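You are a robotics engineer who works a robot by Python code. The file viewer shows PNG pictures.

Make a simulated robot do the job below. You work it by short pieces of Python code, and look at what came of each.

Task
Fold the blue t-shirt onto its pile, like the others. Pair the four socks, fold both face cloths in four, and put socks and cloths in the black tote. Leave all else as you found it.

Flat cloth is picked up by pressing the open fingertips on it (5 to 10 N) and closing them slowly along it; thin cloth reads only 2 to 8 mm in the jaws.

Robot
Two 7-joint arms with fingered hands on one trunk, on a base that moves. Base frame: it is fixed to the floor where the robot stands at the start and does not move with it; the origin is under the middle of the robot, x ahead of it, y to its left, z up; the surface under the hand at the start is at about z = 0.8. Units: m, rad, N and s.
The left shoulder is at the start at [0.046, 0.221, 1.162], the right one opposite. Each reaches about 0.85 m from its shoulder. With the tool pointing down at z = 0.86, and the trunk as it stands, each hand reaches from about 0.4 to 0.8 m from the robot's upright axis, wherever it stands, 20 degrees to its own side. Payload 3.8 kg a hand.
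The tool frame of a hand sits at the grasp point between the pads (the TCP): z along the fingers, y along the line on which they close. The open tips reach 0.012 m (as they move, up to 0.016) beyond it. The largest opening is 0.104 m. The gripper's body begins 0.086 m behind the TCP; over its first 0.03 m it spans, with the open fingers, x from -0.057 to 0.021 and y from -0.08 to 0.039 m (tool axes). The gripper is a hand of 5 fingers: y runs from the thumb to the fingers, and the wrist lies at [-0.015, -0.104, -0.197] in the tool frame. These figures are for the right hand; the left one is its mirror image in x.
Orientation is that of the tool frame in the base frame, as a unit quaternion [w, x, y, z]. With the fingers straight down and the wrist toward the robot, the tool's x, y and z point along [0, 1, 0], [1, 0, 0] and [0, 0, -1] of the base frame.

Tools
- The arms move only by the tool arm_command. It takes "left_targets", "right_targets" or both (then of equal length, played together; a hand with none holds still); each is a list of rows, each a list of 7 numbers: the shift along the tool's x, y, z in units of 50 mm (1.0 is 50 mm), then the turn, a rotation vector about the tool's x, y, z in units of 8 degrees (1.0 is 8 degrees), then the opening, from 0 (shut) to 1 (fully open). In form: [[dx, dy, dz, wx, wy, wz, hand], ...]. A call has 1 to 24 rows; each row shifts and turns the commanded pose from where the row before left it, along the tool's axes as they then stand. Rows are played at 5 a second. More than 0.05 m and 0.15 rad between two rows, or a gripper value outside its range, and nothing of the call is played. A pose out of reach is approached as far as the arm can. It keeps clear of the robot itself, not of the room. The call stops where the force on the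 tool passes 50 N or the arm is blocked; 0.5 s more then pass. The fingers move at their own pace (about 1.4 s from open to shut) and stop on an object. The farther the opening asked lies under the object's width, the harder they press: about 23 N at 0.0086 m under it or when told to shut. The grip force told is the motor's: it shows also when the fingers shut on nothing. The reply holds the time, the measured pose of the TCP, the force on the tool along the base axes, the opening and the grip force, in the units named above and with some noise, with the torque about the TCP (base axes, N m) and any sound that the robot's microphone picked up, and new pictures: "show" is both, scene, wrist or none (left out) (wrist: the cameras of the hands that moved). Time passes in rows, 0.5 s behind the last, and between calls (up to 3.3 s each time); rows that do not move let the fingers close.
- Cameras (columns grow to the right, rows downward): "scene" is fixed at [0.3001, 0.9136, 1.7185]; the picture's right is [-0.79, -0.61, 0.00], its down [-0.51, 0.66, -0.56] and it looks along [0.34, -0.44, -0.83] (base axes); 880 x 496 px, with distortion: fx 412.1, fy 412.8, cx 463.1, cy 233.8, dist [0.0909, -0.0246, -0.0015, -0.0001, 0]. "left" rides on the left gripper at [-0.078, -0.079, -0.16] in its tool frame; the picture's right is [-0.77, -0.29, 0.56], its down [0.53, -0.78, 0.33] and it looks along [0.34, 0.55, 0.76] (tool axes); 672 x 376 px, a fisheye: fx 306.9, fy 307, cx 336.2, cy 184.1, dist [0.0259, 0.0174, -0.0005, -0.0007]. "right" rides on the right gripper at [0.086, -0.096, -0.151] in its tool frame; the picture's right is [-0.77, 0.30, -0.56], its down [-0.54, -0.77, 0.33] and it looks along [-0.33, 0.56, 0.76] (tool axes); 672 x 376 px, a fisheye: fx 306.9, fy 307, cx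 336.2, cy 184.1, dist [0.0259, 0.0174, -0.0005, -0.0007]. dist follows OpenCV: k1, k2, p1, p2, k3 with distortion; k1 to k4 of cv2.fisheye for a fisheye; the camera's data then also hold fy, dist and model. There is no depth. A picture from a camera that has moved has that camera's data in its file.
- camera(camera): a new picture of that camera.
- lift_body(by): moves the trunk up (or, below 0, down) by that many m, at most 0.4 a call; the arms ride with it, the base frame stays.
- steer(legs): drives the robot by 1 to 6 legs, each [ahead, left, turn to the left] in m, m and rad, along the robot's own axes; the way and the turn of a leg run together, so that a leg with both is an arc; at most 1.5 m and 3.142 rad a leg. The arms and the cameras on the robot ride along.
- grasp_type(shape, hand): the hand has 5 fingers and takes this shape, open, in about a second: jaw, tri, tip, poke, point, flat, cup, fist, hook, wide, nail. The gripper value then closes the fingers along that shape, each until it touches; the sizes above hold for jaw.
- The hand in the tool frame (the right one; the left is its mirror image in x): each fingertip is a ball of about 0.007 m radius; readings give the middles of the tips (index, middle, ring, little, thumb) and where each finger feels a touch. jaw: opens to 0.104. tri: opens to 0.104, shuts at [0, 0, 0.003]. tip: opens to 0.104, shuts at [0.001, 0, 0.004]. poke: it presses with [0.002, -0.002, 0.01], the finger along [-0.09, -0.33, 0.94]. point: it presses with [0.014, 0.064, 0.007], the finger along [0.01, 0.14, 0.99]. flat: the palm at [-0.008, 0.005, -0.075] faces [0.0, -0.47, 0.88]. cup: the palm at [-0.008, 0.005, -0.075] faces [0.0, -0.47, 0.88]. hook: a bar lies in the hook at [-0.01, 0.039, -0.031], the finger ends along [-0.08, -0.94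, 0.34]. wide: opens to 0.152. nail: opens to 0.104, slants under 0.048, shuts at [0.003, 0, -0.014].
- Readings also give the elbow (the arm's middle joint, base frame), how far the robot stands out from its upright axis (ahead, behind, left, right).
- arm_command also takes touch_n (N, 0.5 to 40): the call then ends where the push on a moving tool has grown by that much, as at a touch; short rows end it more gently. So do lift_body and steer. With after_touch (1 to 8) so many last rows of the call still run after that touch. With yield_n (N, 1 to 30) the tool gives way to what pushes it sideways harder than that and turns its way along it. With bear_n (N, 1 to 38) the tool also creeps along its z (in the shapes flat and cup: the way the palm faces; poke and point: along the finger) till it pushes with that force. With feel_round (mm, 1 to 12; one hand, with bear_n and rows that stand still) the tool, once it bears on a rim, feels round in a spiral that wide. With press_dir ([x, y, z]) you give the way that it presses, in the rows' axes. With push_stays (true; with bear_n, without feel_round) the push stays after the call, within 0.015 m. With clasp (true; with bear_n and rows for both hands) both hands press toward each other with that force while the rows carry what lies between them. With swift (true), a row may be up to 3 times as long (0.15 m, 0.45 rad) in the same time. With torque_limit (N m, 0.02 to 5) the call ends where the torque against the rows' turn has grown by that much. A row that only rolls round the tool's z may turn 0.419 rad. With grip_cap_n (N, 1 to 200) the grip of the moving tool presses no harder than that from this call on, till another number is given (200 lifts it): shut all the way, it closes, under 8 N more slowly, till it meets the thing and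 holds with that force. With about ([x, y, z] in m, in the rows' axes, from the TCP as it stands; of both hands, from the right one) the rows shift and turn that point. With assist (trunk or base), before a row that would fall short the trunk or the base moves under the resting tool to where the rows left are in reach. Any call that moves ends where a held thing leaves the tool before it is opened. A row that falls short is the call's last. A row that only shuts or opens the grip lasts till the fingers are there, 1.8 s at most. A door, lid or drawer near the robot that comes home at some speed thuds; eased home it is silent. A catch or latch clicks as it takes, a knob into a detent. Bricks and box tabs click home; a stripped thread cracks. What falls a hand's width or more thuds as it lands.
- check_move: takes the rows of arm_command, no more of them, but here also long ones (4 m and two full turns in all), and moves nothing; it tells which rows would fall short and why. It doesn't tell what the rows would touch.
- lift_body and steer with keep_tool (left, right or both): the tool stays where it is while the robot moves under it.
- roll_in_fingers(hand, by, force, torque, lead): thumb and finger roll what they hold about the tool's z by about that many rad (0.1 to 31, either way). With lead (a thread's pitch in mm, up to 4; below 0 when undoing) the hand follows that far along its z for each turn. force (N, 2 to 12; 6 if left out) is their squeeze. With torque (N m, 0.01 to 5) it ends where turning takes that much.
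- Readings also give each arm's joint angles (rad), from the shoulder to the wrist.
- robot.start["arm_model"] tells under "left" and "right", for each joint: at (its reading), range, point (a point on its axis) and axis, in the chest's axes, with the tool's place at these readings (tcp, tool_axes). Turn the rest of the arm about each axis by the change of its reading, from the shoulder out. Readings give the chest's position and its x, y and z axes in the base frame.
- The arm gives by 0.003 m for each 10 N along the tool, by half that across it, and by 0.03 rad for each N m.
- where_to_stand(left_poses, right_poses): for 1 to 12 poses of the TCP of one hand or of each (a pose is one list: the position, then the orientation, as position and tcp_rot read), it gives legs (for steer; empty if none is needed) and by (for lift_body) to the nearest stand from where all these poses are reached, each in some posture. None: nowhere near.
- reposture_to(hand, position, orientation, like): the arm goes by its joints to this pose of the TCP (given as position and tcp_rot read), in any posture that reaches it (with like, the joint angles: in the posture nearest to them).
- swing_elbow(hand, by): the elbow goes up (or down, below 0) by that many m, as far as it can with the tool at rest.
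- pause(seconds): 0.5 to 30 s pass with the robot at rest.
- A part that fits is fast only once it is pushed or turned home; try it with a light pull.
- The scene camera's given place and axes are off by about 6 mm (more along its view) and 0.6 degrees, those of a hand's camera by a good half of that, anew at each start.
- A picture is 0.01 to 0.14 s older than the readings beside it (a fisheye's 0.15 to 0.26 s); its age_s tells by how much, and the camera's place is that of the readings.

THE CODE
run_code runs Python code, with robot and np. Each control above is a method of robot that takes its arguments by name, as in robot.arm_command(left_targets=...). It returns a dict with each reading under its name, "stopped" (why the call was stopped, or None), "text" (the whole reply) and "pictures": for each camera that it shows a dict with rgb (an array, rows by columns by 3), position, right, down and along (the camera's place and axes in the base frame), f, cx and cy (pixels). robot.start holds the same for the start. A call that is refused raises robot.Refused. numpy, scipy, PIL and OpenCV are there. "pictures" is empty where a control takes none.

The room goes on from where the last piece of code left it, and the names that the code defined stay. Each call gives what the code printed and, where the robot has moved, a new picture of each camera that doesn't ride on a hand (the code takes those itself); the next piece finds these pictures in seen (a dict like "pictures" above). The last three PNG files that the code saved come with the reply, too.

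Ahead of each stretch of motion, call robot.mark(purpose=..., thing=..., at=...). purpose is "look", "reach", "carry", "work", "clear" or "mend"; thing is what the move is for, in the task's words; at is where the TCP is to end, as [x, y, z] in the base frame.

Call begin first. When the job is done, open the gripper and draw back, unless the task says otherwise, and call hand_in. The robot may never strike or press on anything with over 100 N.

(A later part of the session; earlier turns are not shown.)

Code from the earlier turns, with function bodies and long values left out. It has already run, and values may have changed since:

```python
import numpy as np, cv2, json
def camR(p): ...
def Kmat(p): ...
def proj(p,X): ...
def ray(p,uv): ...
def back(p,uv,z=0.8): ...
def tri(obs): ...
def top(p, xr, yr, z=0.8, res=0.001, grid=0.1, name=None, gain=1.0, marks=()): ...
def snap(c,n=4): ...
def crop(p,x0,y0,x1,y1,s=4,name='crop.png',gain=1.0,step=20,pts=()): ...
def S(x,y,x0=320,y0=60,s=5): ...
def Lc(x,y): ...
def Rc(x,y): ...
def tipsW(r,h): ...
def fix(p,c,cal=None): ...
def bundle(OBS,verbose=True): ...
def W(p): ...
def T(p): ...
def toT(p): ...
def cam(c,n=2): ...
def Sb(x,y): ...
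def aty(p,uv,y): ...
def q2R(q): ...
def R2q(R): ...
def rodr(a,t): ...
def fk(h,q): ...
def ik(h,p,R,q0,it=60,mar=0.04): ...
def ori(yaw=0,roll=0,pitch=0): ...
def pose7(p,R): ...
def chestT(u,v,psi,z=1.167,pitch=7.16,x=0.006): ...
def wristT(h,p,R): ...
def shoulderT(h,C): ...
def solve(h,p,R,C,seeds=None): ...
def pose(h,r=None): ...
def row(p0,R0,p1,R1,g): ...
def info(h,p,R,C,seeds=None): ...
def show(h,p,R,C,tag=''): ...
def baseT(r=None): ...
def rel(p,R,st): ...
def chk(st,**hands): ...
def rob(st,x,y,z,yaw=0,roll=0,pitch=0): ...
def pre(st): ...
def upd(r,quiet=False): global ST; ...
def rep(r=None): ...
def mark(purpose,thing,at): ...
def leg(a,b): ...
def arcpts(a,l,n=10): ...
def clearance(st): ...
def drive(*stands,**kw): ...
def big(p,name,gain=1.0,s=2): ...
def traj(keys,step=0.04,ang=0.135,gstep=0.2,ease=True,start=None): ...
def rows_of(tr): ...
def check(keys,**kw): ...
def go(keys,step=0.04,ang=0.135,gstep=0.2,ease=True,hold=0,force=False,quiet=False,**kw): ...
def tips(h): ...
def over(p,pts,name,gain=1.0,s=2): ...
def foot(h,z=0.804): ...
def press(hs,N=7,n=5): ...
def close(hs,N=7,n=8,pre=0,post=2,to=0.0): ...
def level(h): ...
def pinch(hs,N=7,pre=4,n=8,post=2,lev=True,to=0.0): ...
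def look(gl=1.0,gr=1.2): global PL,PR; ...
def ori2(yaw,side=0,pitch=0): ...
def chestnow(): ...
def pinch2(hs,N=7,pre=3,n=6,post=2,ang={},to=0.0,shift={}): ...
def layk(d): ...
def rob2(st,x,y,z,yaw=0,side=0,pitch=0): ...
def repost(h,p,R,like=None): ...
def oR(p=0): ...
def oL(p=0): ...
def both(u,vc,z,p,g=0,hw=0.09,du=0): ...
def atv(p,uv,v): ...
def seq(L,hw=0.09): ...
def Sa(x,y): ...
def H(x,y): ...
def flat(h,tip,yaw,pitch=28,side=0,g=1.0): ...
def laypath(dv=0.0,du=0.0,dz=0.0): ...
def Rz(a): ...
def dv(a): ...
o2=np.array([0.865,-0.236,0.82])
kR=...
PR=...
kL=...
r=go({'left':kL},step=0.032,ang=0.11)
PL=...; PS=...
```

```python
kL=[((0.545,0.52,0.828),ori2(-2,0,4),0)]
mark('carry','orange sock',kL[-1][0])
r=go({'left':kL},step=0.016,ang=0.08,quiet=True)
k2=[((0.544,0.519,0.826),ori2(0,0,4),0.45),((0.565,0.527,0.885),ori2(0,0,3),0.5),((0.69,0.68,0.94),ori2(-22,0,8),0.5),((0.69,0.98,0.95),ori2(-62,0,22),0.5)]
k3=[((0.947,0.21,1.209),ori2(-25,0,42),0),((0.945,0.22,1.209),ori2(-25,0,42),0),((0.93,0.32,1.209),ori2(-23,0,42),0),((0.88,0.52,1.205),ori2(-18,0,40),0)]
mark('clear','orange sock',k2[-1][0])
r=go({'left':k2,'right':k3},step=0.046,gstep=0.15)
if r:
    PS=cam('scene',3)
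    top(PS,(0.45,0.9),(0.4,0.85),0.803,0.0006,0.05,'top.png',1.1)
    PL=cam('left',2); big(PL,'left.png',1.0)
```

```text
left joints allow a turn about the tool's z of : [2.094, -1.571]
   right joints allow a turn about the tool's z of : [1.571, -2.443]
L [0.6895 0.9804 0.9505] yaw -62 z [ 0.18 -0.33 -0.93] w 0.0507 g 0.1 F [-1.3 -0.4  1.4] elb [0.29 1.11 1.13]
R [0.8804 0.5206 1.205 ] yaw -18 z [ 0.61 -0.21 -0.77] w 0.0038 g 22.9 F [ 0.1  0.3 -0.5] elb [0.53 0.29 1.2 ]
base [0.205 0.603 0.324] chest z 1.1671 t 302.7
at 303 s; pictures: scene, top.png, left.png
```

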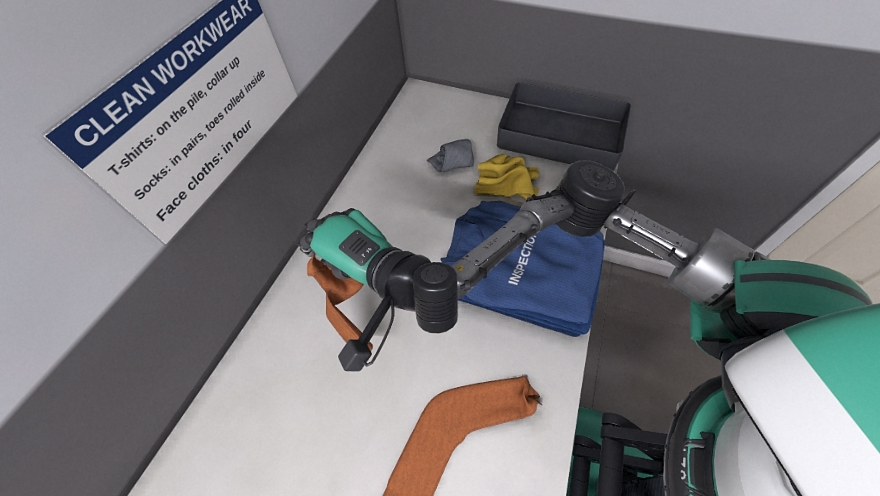

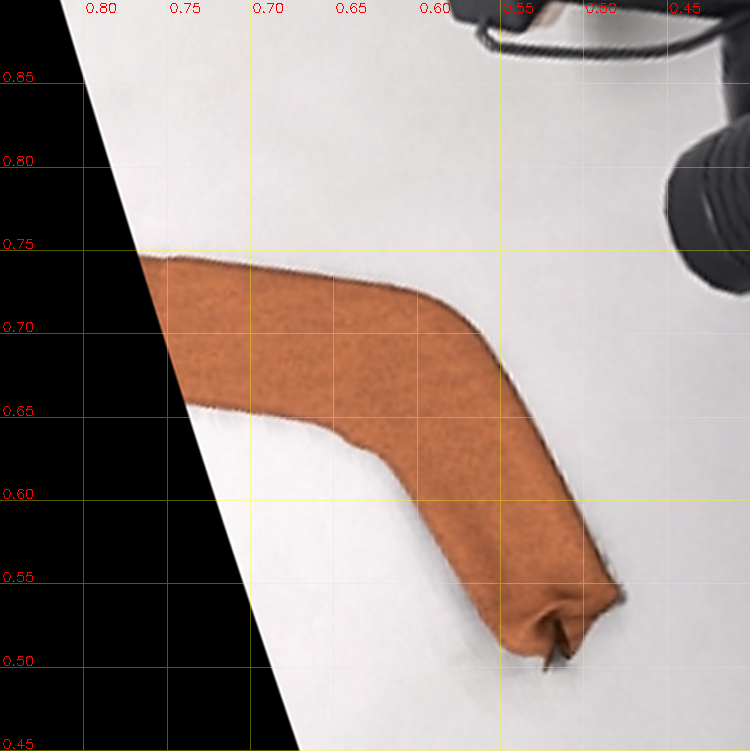

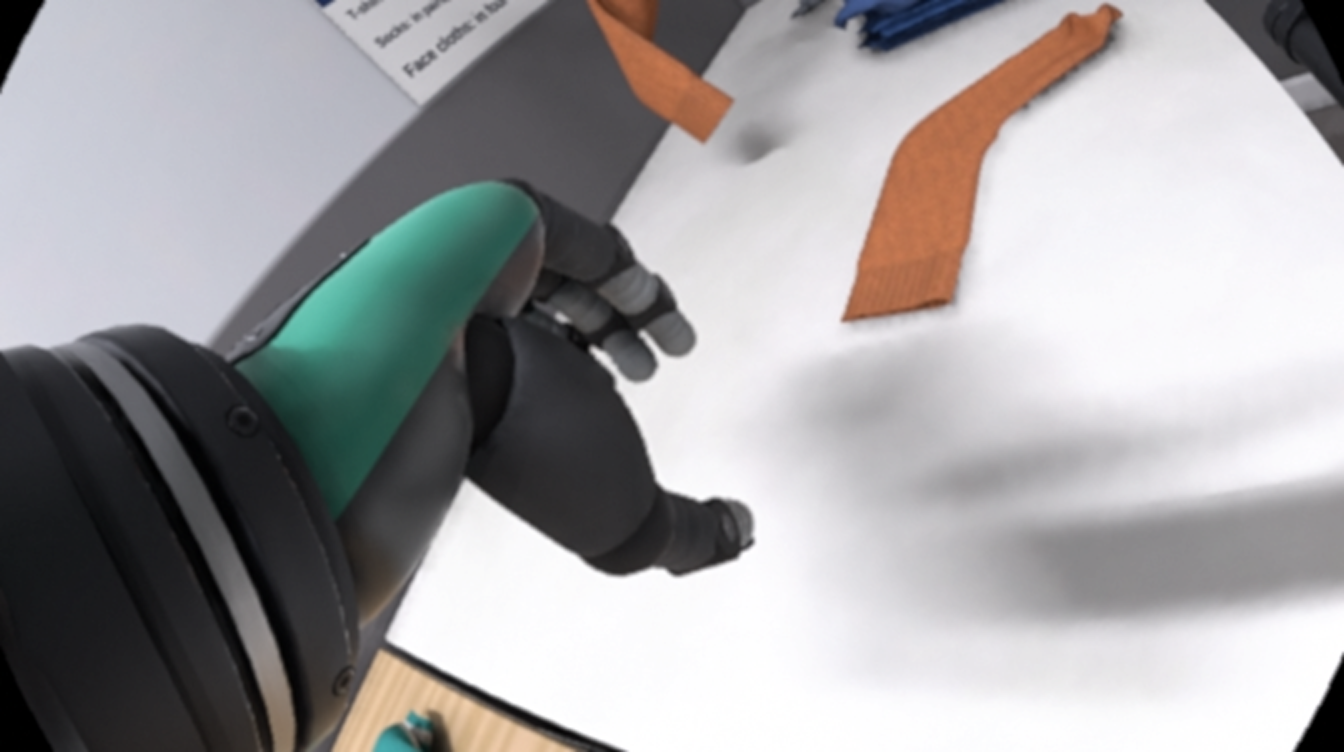

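```python
print([back(PL,uv,0.803).round(3) for uv in [(421,160),(476,152)]])
k=[((0.74,0.72,1.20),ori2(-14,0,38),0),((0.708,0.757,1.185),ori2(-15,0,35),0)]
k1=[((0.708,0.757,1.145),ori2(-15,0,33),0)]
print(check({'right':k+k1}))
mark('carry','orange sock',k1[-1][0])
r=go({'right':k},step=0.035,hold=2)
if r:
    PL=cam('left',1); crop(PL,300,0,580,190,4,'l.png',1.0,step=20)
```

```text
[array([0.744, 0.791, 0.803]), array([0.665, 0.802, 0.803])]
(10, 'every row is in reach')
   left_mean force : [-0.85, -0.38, 1.13]
   right_mean force : [-0.07, 0.22, -0.79]
   right joints allow a turn about the tool's z of : [0.524, -2.967]
L [0.6899 0.98   0.9496] yaw -62 z [ 0.18 -0.33 -0.93] w 0.0507 g 0.0 F [-1.2  0.1  0.9] elb [0.29 1.11 1.13]
R [0.7068 0.7563 1.185 ] yaw -15 z [ 0.55 -0.14 -0.82] w 0.0038 g 22.5 F [ 0.4  0.3 -0.3] elb [0.52 0.47 1.25]
base [0.205 0.603 0.21 ] chest z 1.1647 t 309.2
at 309 s; pictures: scene, l.png
```

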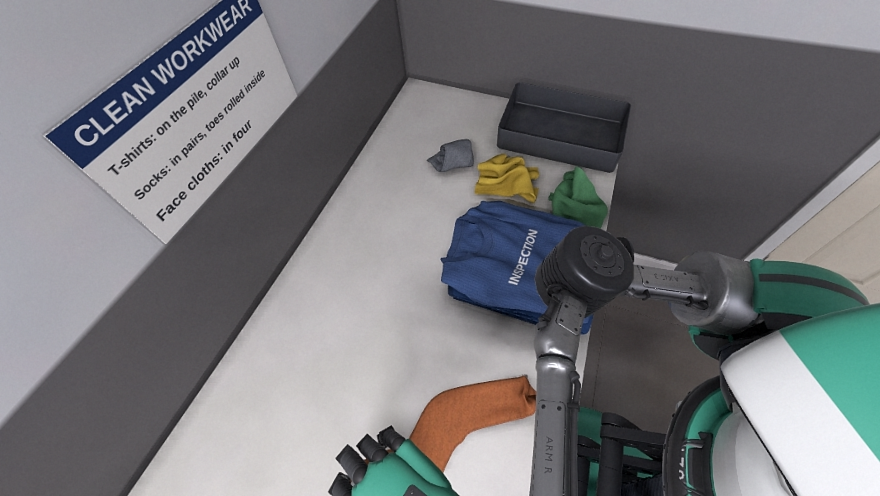

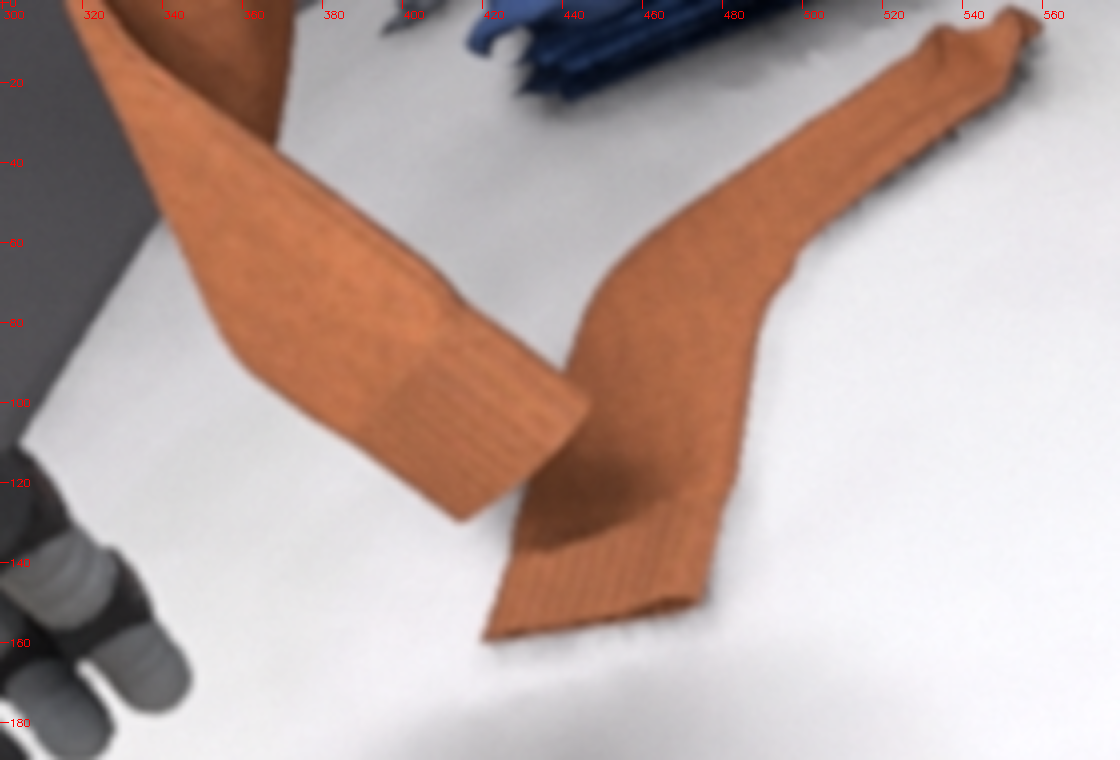

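```python
k=[((0.71,0.77,1.142),ori2(-15,0,33),0),((0.685,0.735,1.112),ori2(-10,0,31),0),((0.675,0.685,1.072),ori2(-4,0,29),0)]
mark('carry','orange sock',k[-1][0])
r=go({'right':k},step=0.022)
if r:
    PL=cam('left',2); crop(PL,300,0,580,190,4,'l.png',1.0,step=20)
```

```text
right joints allow a turn about the tool's z of : [1.222, -4.538]
L [0.6896 0.9802 0.9494] yaw -62 z [ 0.18 -0.33 -0.93] w 0.0507 g 0.1 F [-0.9 -0.5  0.9] elb [0.29 1.11 1.13]
R [0.6758 0.6859 1.073 ] yaw -4 z [ 0.49 -0.03 -0.87] w 0.0038 g 23.4 F [-0.6  0.1 -0.1] elb [0.54 0.36 1.23]
base [0.205 0.603 0.324] chest z 1.1668 t 312.3
at 312 s; pictures: scene, l.png
```

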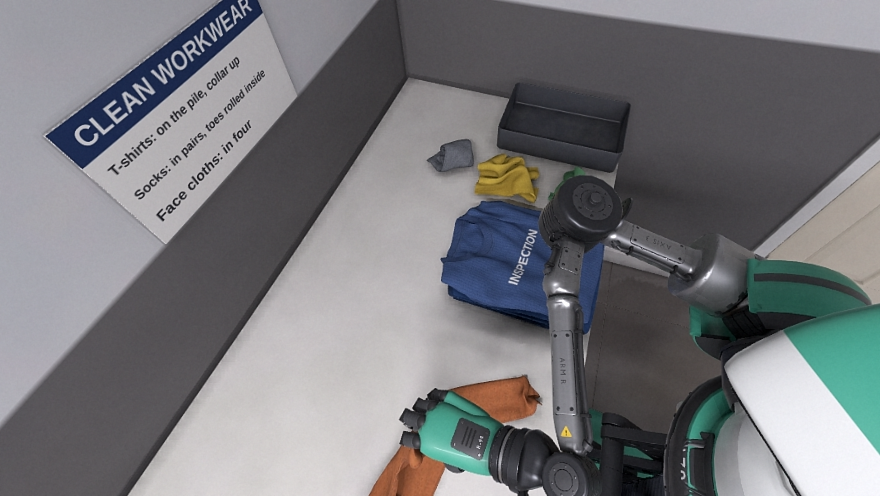

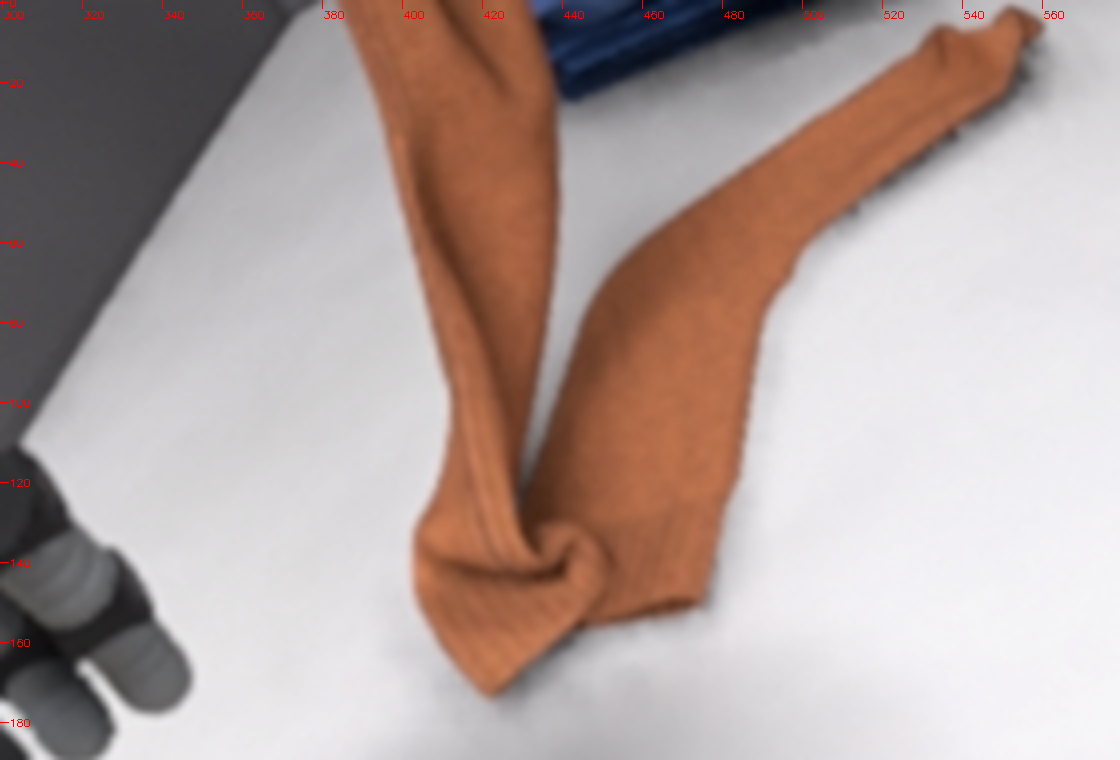

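```python
k=[((0.668,0.635,1.068),ori2(2,0,28),0),((0.662,0.595,1.03),ori2(8,0,25),0)]
mark('carry','orange sock',k[-1][0])
r=go({'right':k},step=0.022)
if r:
    PL=cam('left',2); crop(PL,300,0,580,190,4,'l.png',1.0,step=20)
    PS=cam('scene',3)
    top(PS,(0.45,0.9),(0.4,0.85),0.803,0.0006,0.05,'top.png',1.1)
```

```text
right joints allow a turn about the tool's z of : [1.396, -4.363]
L [0.6895 0.9801 0.9496] yaw -62 z [ 0.18 -0.33 -0.93] w 0.0507 g 0.1 F [-1.1 -0.4  1.3] elb [0.29 1.11 1.13]
R [0.6617 0.5941 1.0296] yaw 8 z [ 0.42  0.06 -0.9 ] w 0.0038 g 23.6 F [ 0.2 -0.1 -0.2] elb [0.5  0.23 1.2 ]
base [0.205 0.603 0.324] chest z 1.1655 t 314.1
at 314 s; pictures: scene, l.png, top.png
```

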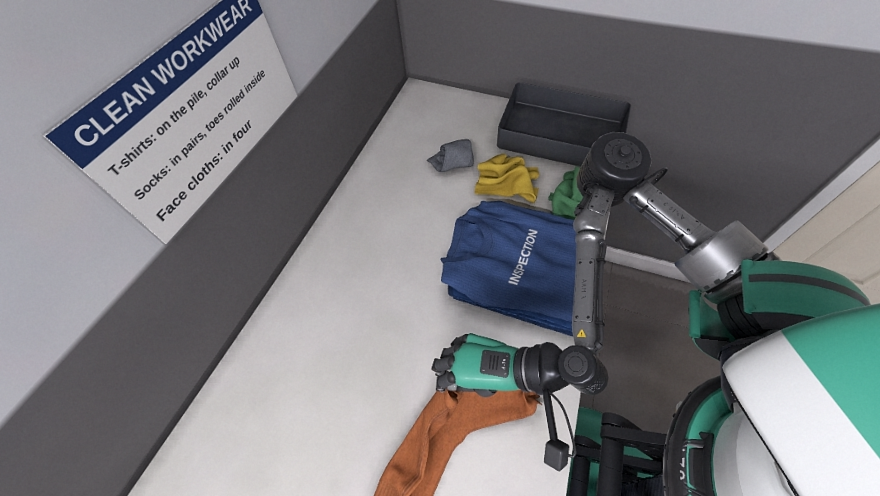

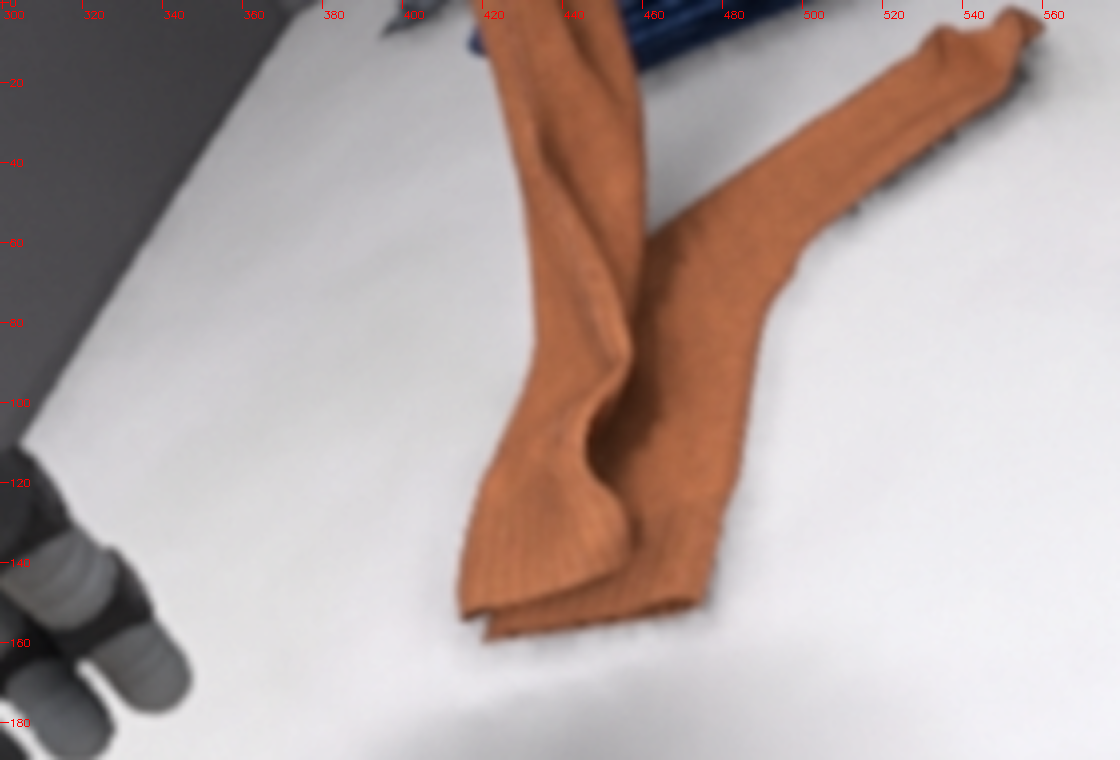

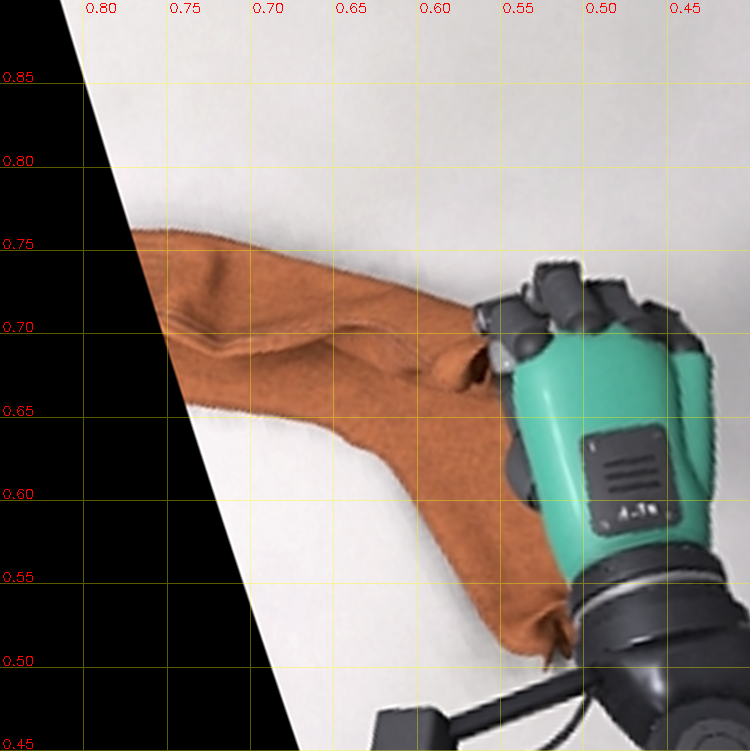

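```python
k=[((0.64,0.572,0.972),ori2(17,0,20),0),((0.602,0.548,0.912),ori2(25,0,13),0),((0.556,0.527,0.85),ori2(30,0,5),0)]
mark('carry','orange sock',k[-1][0])
r=go({'right':k},step=0.025)
if r:
    PL=cam('left',2); crop(PL,340,0,600,190,4,'l.png',1.0,step=20)
    PS=cam('scene',3)
    top(PS,(0.45,0.85),(0.42,0.8),0.803,0.0006,0.05,'top.png',1.1)
    PR=cam('right',2); big(PR,'right.png',1.4)
```

```text
NOT MOVED: 10 right hand would fall short: row 8 (row 8: joint 4 at its end (1 is at the shoulder); short by 0.013 m and 0.017 rad; the last pose is in reach with the trunk moved by 0.05 m; with assist the robot looks for a place from which the rows are in reach)
at 314 s; pictures: scene
```

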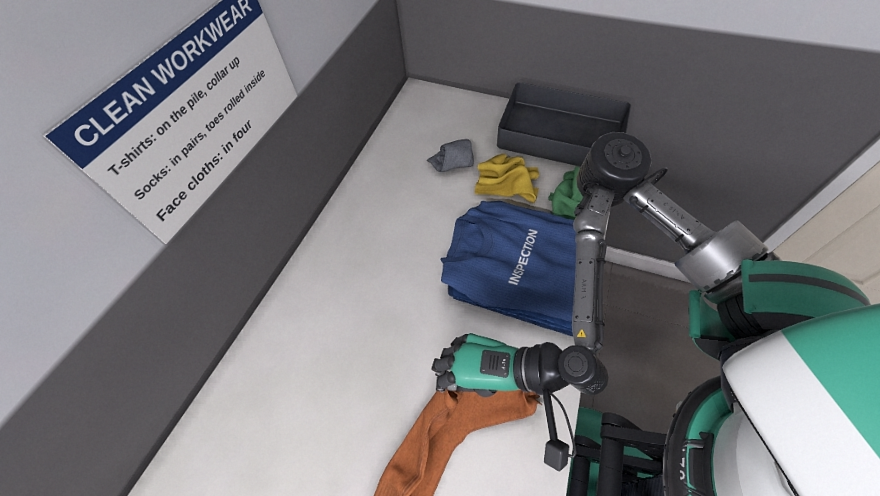

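```python
k=[((0.64,0.572,0.972),ori2(17,0,13),0),((0.602,0.548,0.912),ori2(24,0,4),0),((0.556,0.527,0.85),ori2(29,0,0),0)]
mark('carry','orange sock',k[-1][0])
r=go({'right':k},step=0.025)
if r:
    PL=cam('left',2); crop(PL,340,0,600,190,4,'l.png',1.0,step=20)
    PS=cam('scene',3)
    top(PS,(0.45,0.85),(0.42,0.8),0.803,0.0006,0.05,'top.png',1.1)
    PR=cam('right',2); big(PR,'right.png',1.4)
```

```text
right joints allow a turn about the tool's z of : [1.745, -0.698]
L [0.6895 0.9801 0.9497] yaw -62 z [ 0.18 -0.33 -0.93] w 0.0507 g 0.0 F [-1.  -0.3  1.1] elb [0.29 1.11 1.13]
R [0.5548 0.5281 0.8502] yaw 29 z [-0.01  0.01 -1.  ] w 0.0014 g 23.9 F [ 0.   0.3 -0.2] elb [0.44 0.15 1.15]
base [0.205 0.603 0.324] chest z 1.1662 t 316.9
at 317 s; pictures: scene, l.png, top.png, right.png
```

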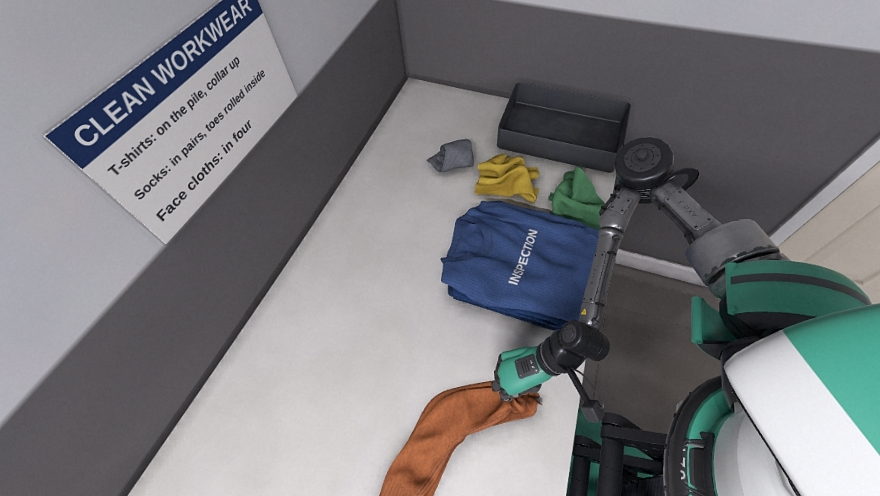

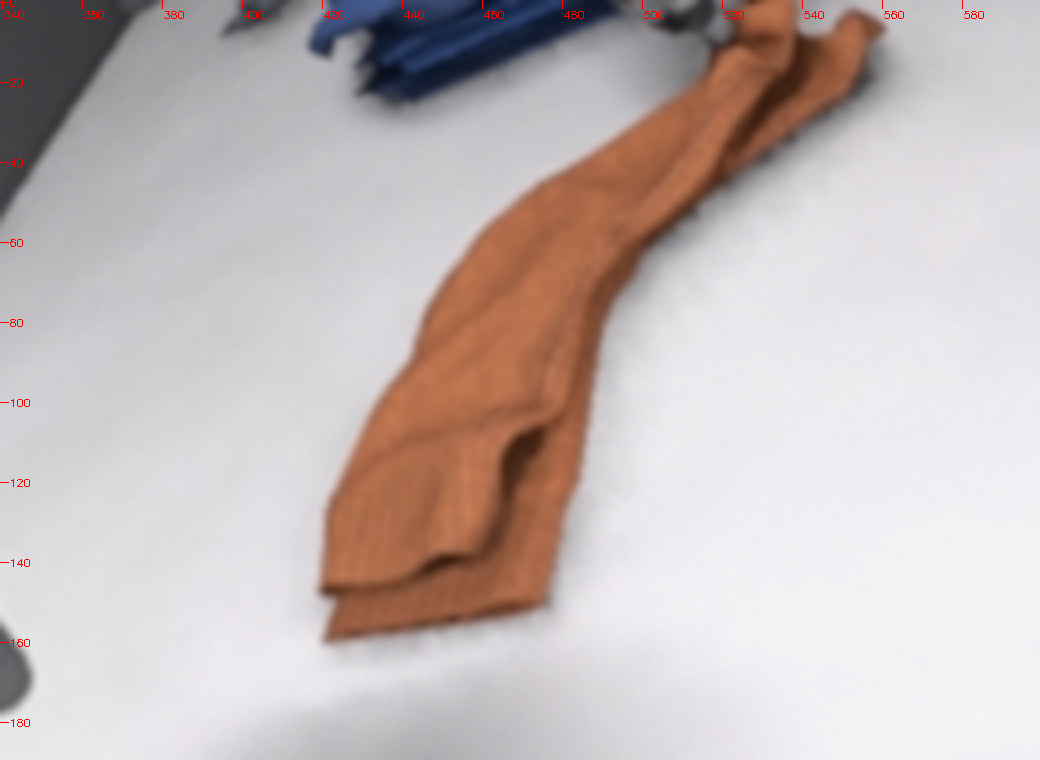

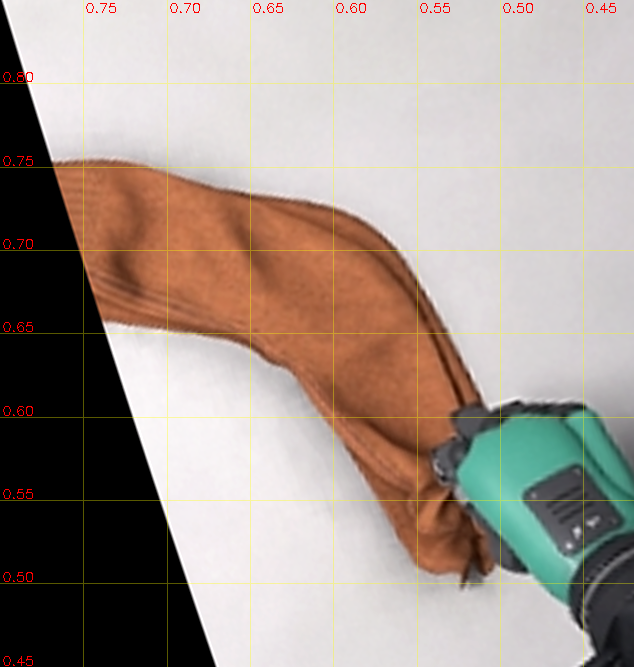

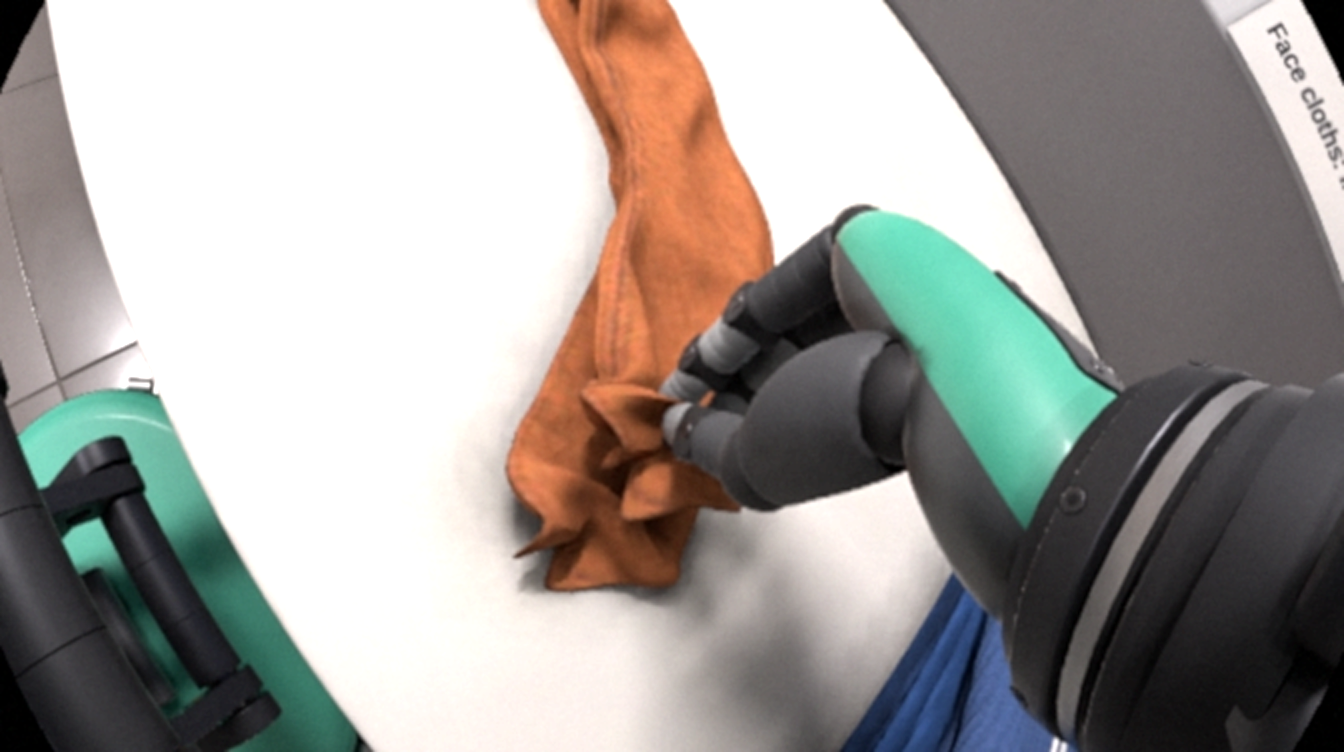

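```python
fd=dv(30)
c0=np.array([0.536,0.526,0])
k=[((0.548,0.526,0.848),ori2(29,0,0),0.4),(c0+[0,0,0.845],ori2(30,0,2),0.74),(c0+[0,0,0.823],ori2(30,0,3),0.74)]
mark('reach','orange socks',k[-1][0])
r=go({'right':k},step=0.02,gstep=0.13)
if r:
    PR=cam('right',2); big(PR,'right0.png',1.3)
    print(tips('right').round(3))
```

```text
NOT MOVED: 8 right hand would fall short: row 5, 6 (row 5: joint 4 at its end (1 is at the shoulder); short by 0.006 m and 0.017 rad; another posture of the arm reaches the last pose; with assist the robot looks for a place from which the rows are in reach)
at 317 s; pictures: scene
```

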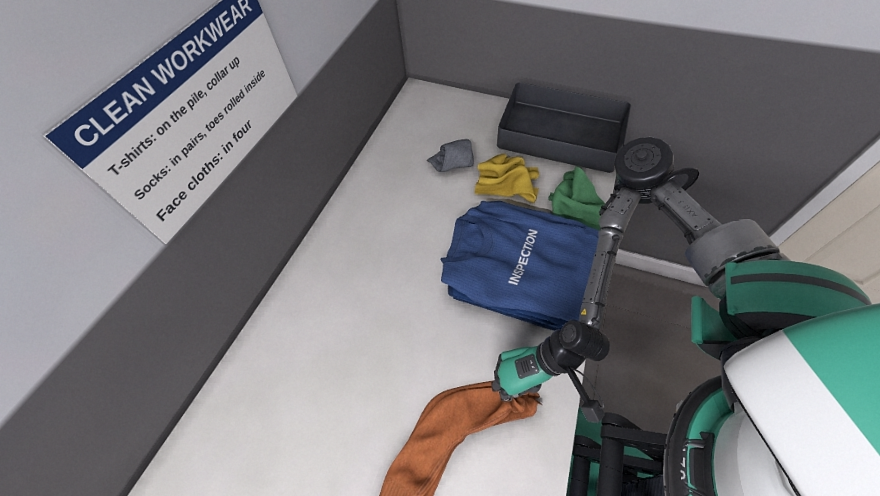

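```python
c0=np.array([0.539,0.527,0])
k=[((0.55,0.527,0.847),ori2(28,0,0),0.4),(c0+[0.002,0,0.841],ori2(26,0,0),0.76),(c0+[0,0,0.823],ori2(26,0,2),0.76)]
mark('reach','orange socks',k[-1][0])
r=go({'right':k},step=0.02,gstep=0.13)
if r:
    PR=cam('right',2); big(PR,'right0.png',1.3)
    print(tips('right').round(3))
```

```text
right joints allow a turn about the tool's z of : [1.571, -0.873]
L [0.6895 0.98   0.9496] yaw -62 z [ 0.18 -0.33 -0.93] w 0.0507 g 0.0 F [-0.9 -0.1  1.4] elb [0.29 1.11 1.13]
R [0.539  0.5265 0.8225] yaw 26 z [ 0.04  0.01 -1.  ] w 0.0792 g 0.1 F [-0.4  0.   0.5] elb [0.43 0.15 1.12]
base [0.205 0.603 0.324] chest z 1.1662 t 319.0
[[0.578 0.552 0.82 ]
 [0.585 0.537 0.82 ]
 [0.594 0.522 0.823]
 [0.601 0.509 0.838]
 [0.497 0.506 0.817]]
at 319 s; pictures: scene, right0.png
```

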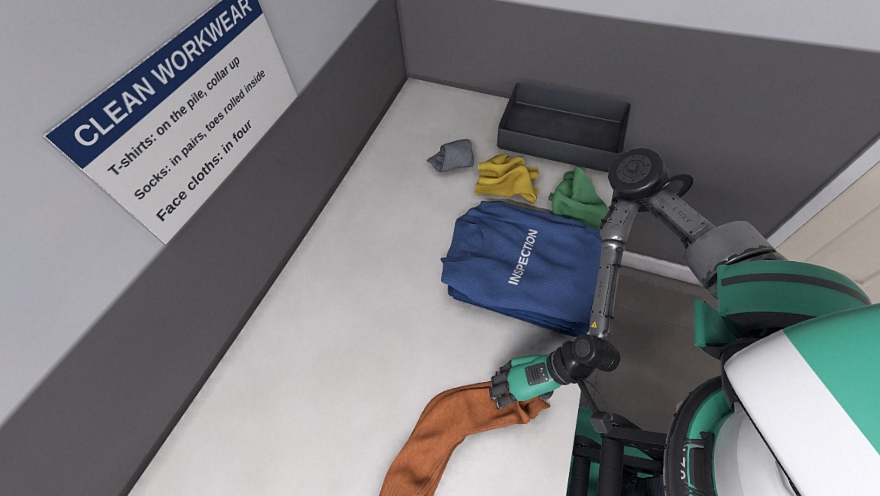

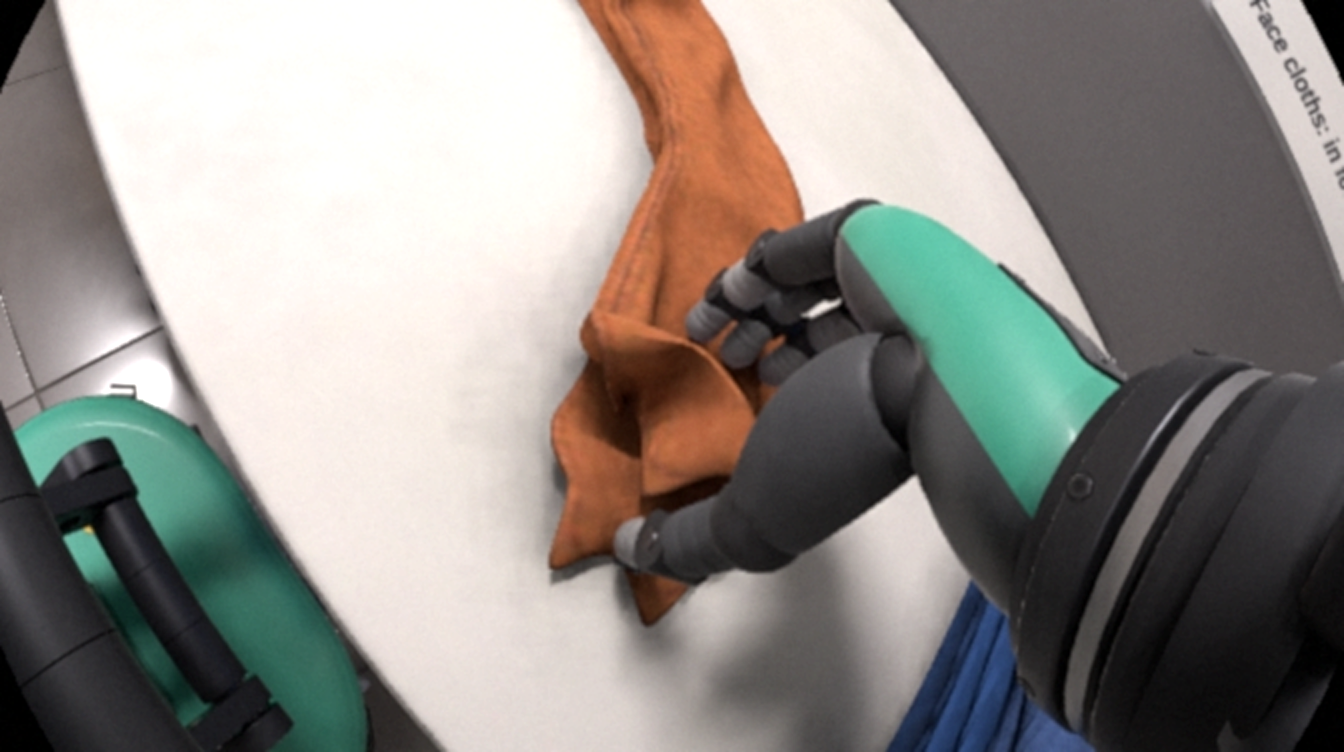

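```python
mark('work','orange socks',c0+0.034*fd+[0,0,0.817])
r=pinch2(['right'],N=6,pre=5,n=8,post=3,shift={'right':0.034*fd})
p0=pose('right')[0]; b=np.r_[p0[:2],0]
k=[(p0+[0,0,0.022]+0.006*fd,ori2(28,0,-5),0),(p0+[0,0,0.046]+0.035*fd,ori2(30,0,-20),0)]
r=go({'right':k},step=0.015,ang=0.09)
PR=cam('right',2); big(PR,'right.png',1.4)
PL=cam('left',2); crop(PL,400,0,620,170,5,'l.png',1.0,step=20)
```

```text
left_mean force : [-1.2, -0.43, 0.82]
   right_mean force : [-0.88, -0.68, 6.68]
   right joints allow a turn about the tool's z of : [1.745, -0.873]
L [0.6889 0.9803 0.9501] yaw -62 z [ 0.18 -0.33 -0.93] w 0.0507 g 0.1 F [-1.2  0.1  0.7] elb [0.29 1.11 1.13]
R [0.569  0.5441 0.8146] yaw 26 z [ 0.04  0.01 -1.  ] w 0.0139 g 23.1 F [-0.7 -0.6  8.1] elb [0.46 0.17 1.12]
base [0.205 0.603 0.324] chest z 1.166 t 322.7
   right joints allow a turn about the tool's z of : [2.618, -3.491]
L [0.6895 0.9804 0.9499] yaw -62 z [ 0.18 -0.33 -0.93] w 0.0507 g 0.1 F [-1.1 -0.2  1.4] elb [0.29 1.11 1.13]
R [0.5987 0.5613 0.8564] yaw 30 z [-0.3  -0.17 -0.94] w 0.0054 g 22.8 F [-0.6 -0.2 -0.2] elb [0.5  0.23 1.16]
base [0.205 0.603 0.324] chest z 1.166 t 325.1
at 326 s; pictures: scene, right.png, l.png
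```

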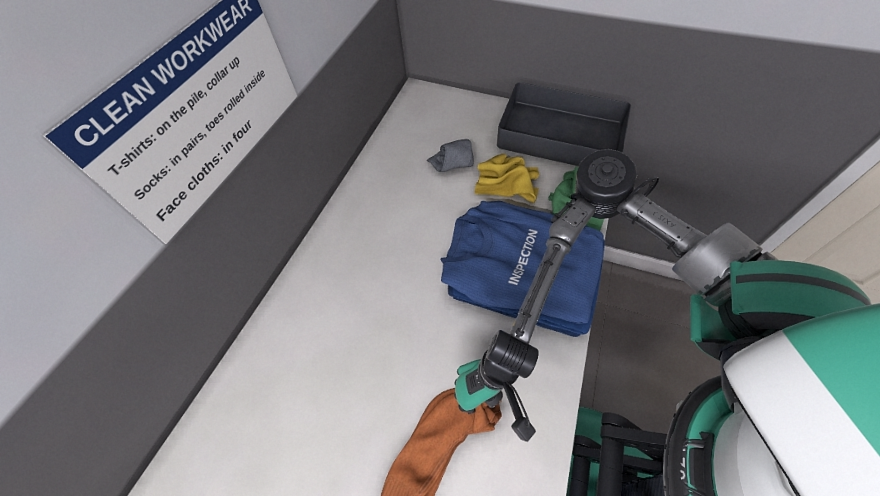

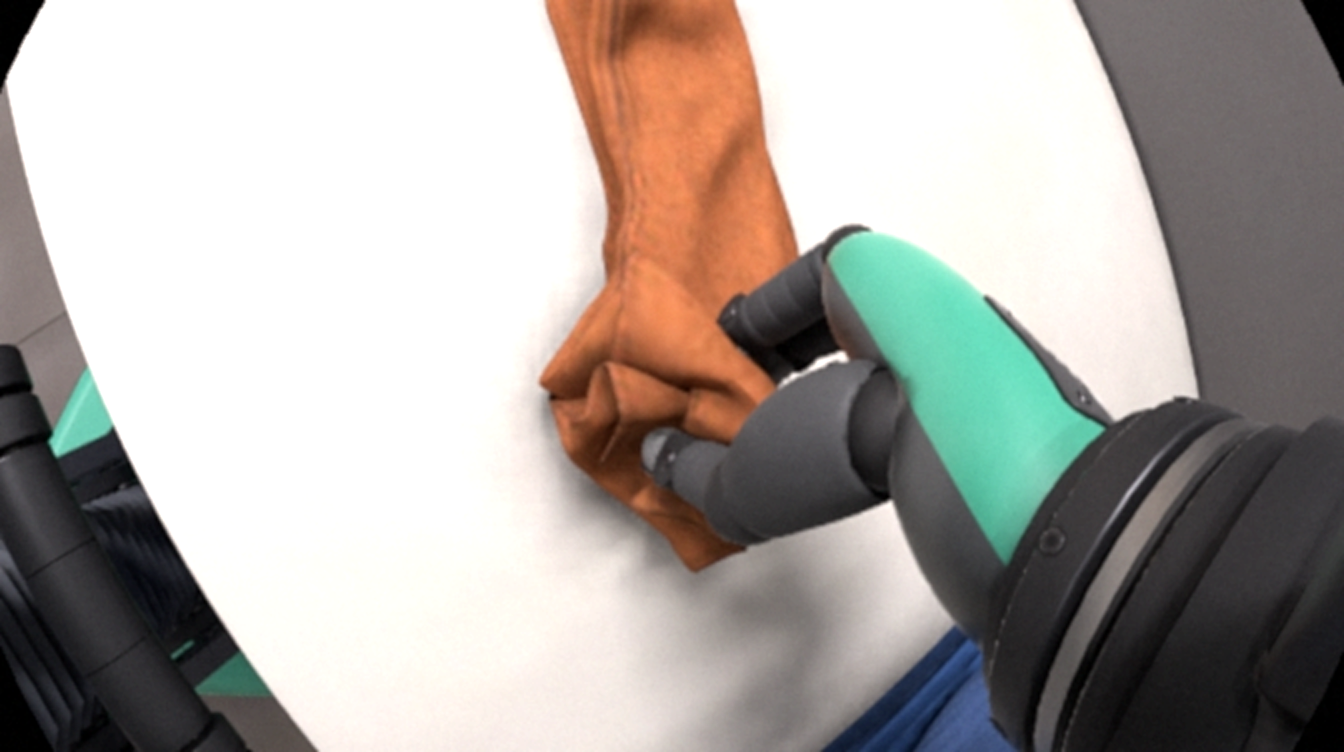

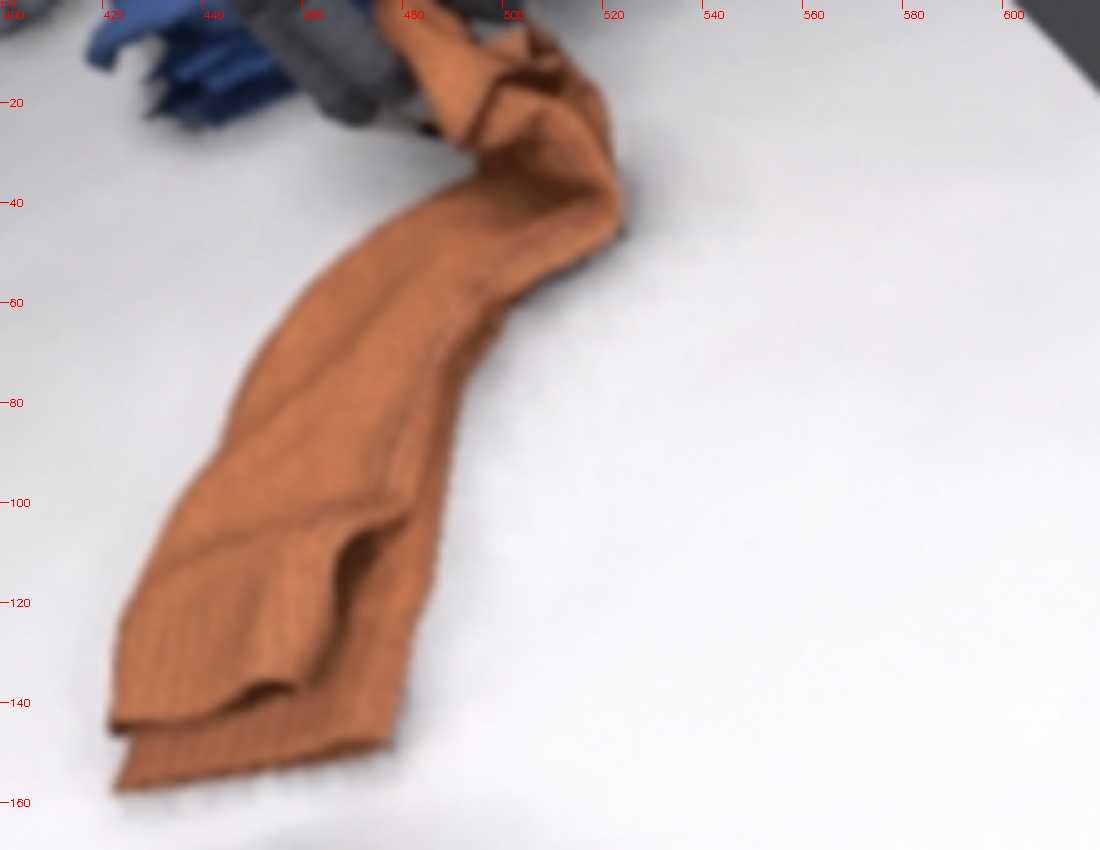

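```python
k=[(b+0.062*fd+[0,0,0.854],ori2(31,0,-36),0),(b+0.076*fd+[0,0,0.837],ori2(31,0,-47),0)]
k2=[(b+0.089*fd+[0,0,0.847],ori2(31,0,-42),0.38),(b+0.099*fd+[0,0,0.885],ori2(31,0,-25),0.5),(b+0.05*fd+[0,0,0.89],ori2(31,0,0),0.55)]
mark('work','orange socks',k[-1][0])
r=go({'right':k},step=0.015,ang=0.09,quiet=True)
if r:
    PL=cam('left',2); crop(PL,400,0,620,170,4,'l0.png',1.0,step=20)
    r=go({'right':k2},step=0.025,ang=0.12,gstep=0.13)
    PR=cam('right',2); big(PR,'right.png',1.2)
    top(PR,(0.55,0.75),(0.47,0.67),0.812,0.0003,0.02,'top.png',1.3)
```

```text
right joints allow a turn about the tool's z of : [1.92, -3.84]
L [0.6895 0.9803 0.9498] yaw -62 z [ 0.18 -0.33 -0.93] w 0.0507 g 0.1 F [-1.1 -0.1  1.1] elb [0.29 1.11 1.13]
R [0.613  0.568  0.8899] yaw 31 z [ 0.01 -0.   -1.  ] w 0.0566 g 0.0 F [-0.4 -0.1 -0.2] elb [0.47 0.19 1.16]
base [0.205 0.603 0.324] chest z 1.1668 t 330.4
at 330 s; pictures: scene, l0.png, right.png, top.png
```

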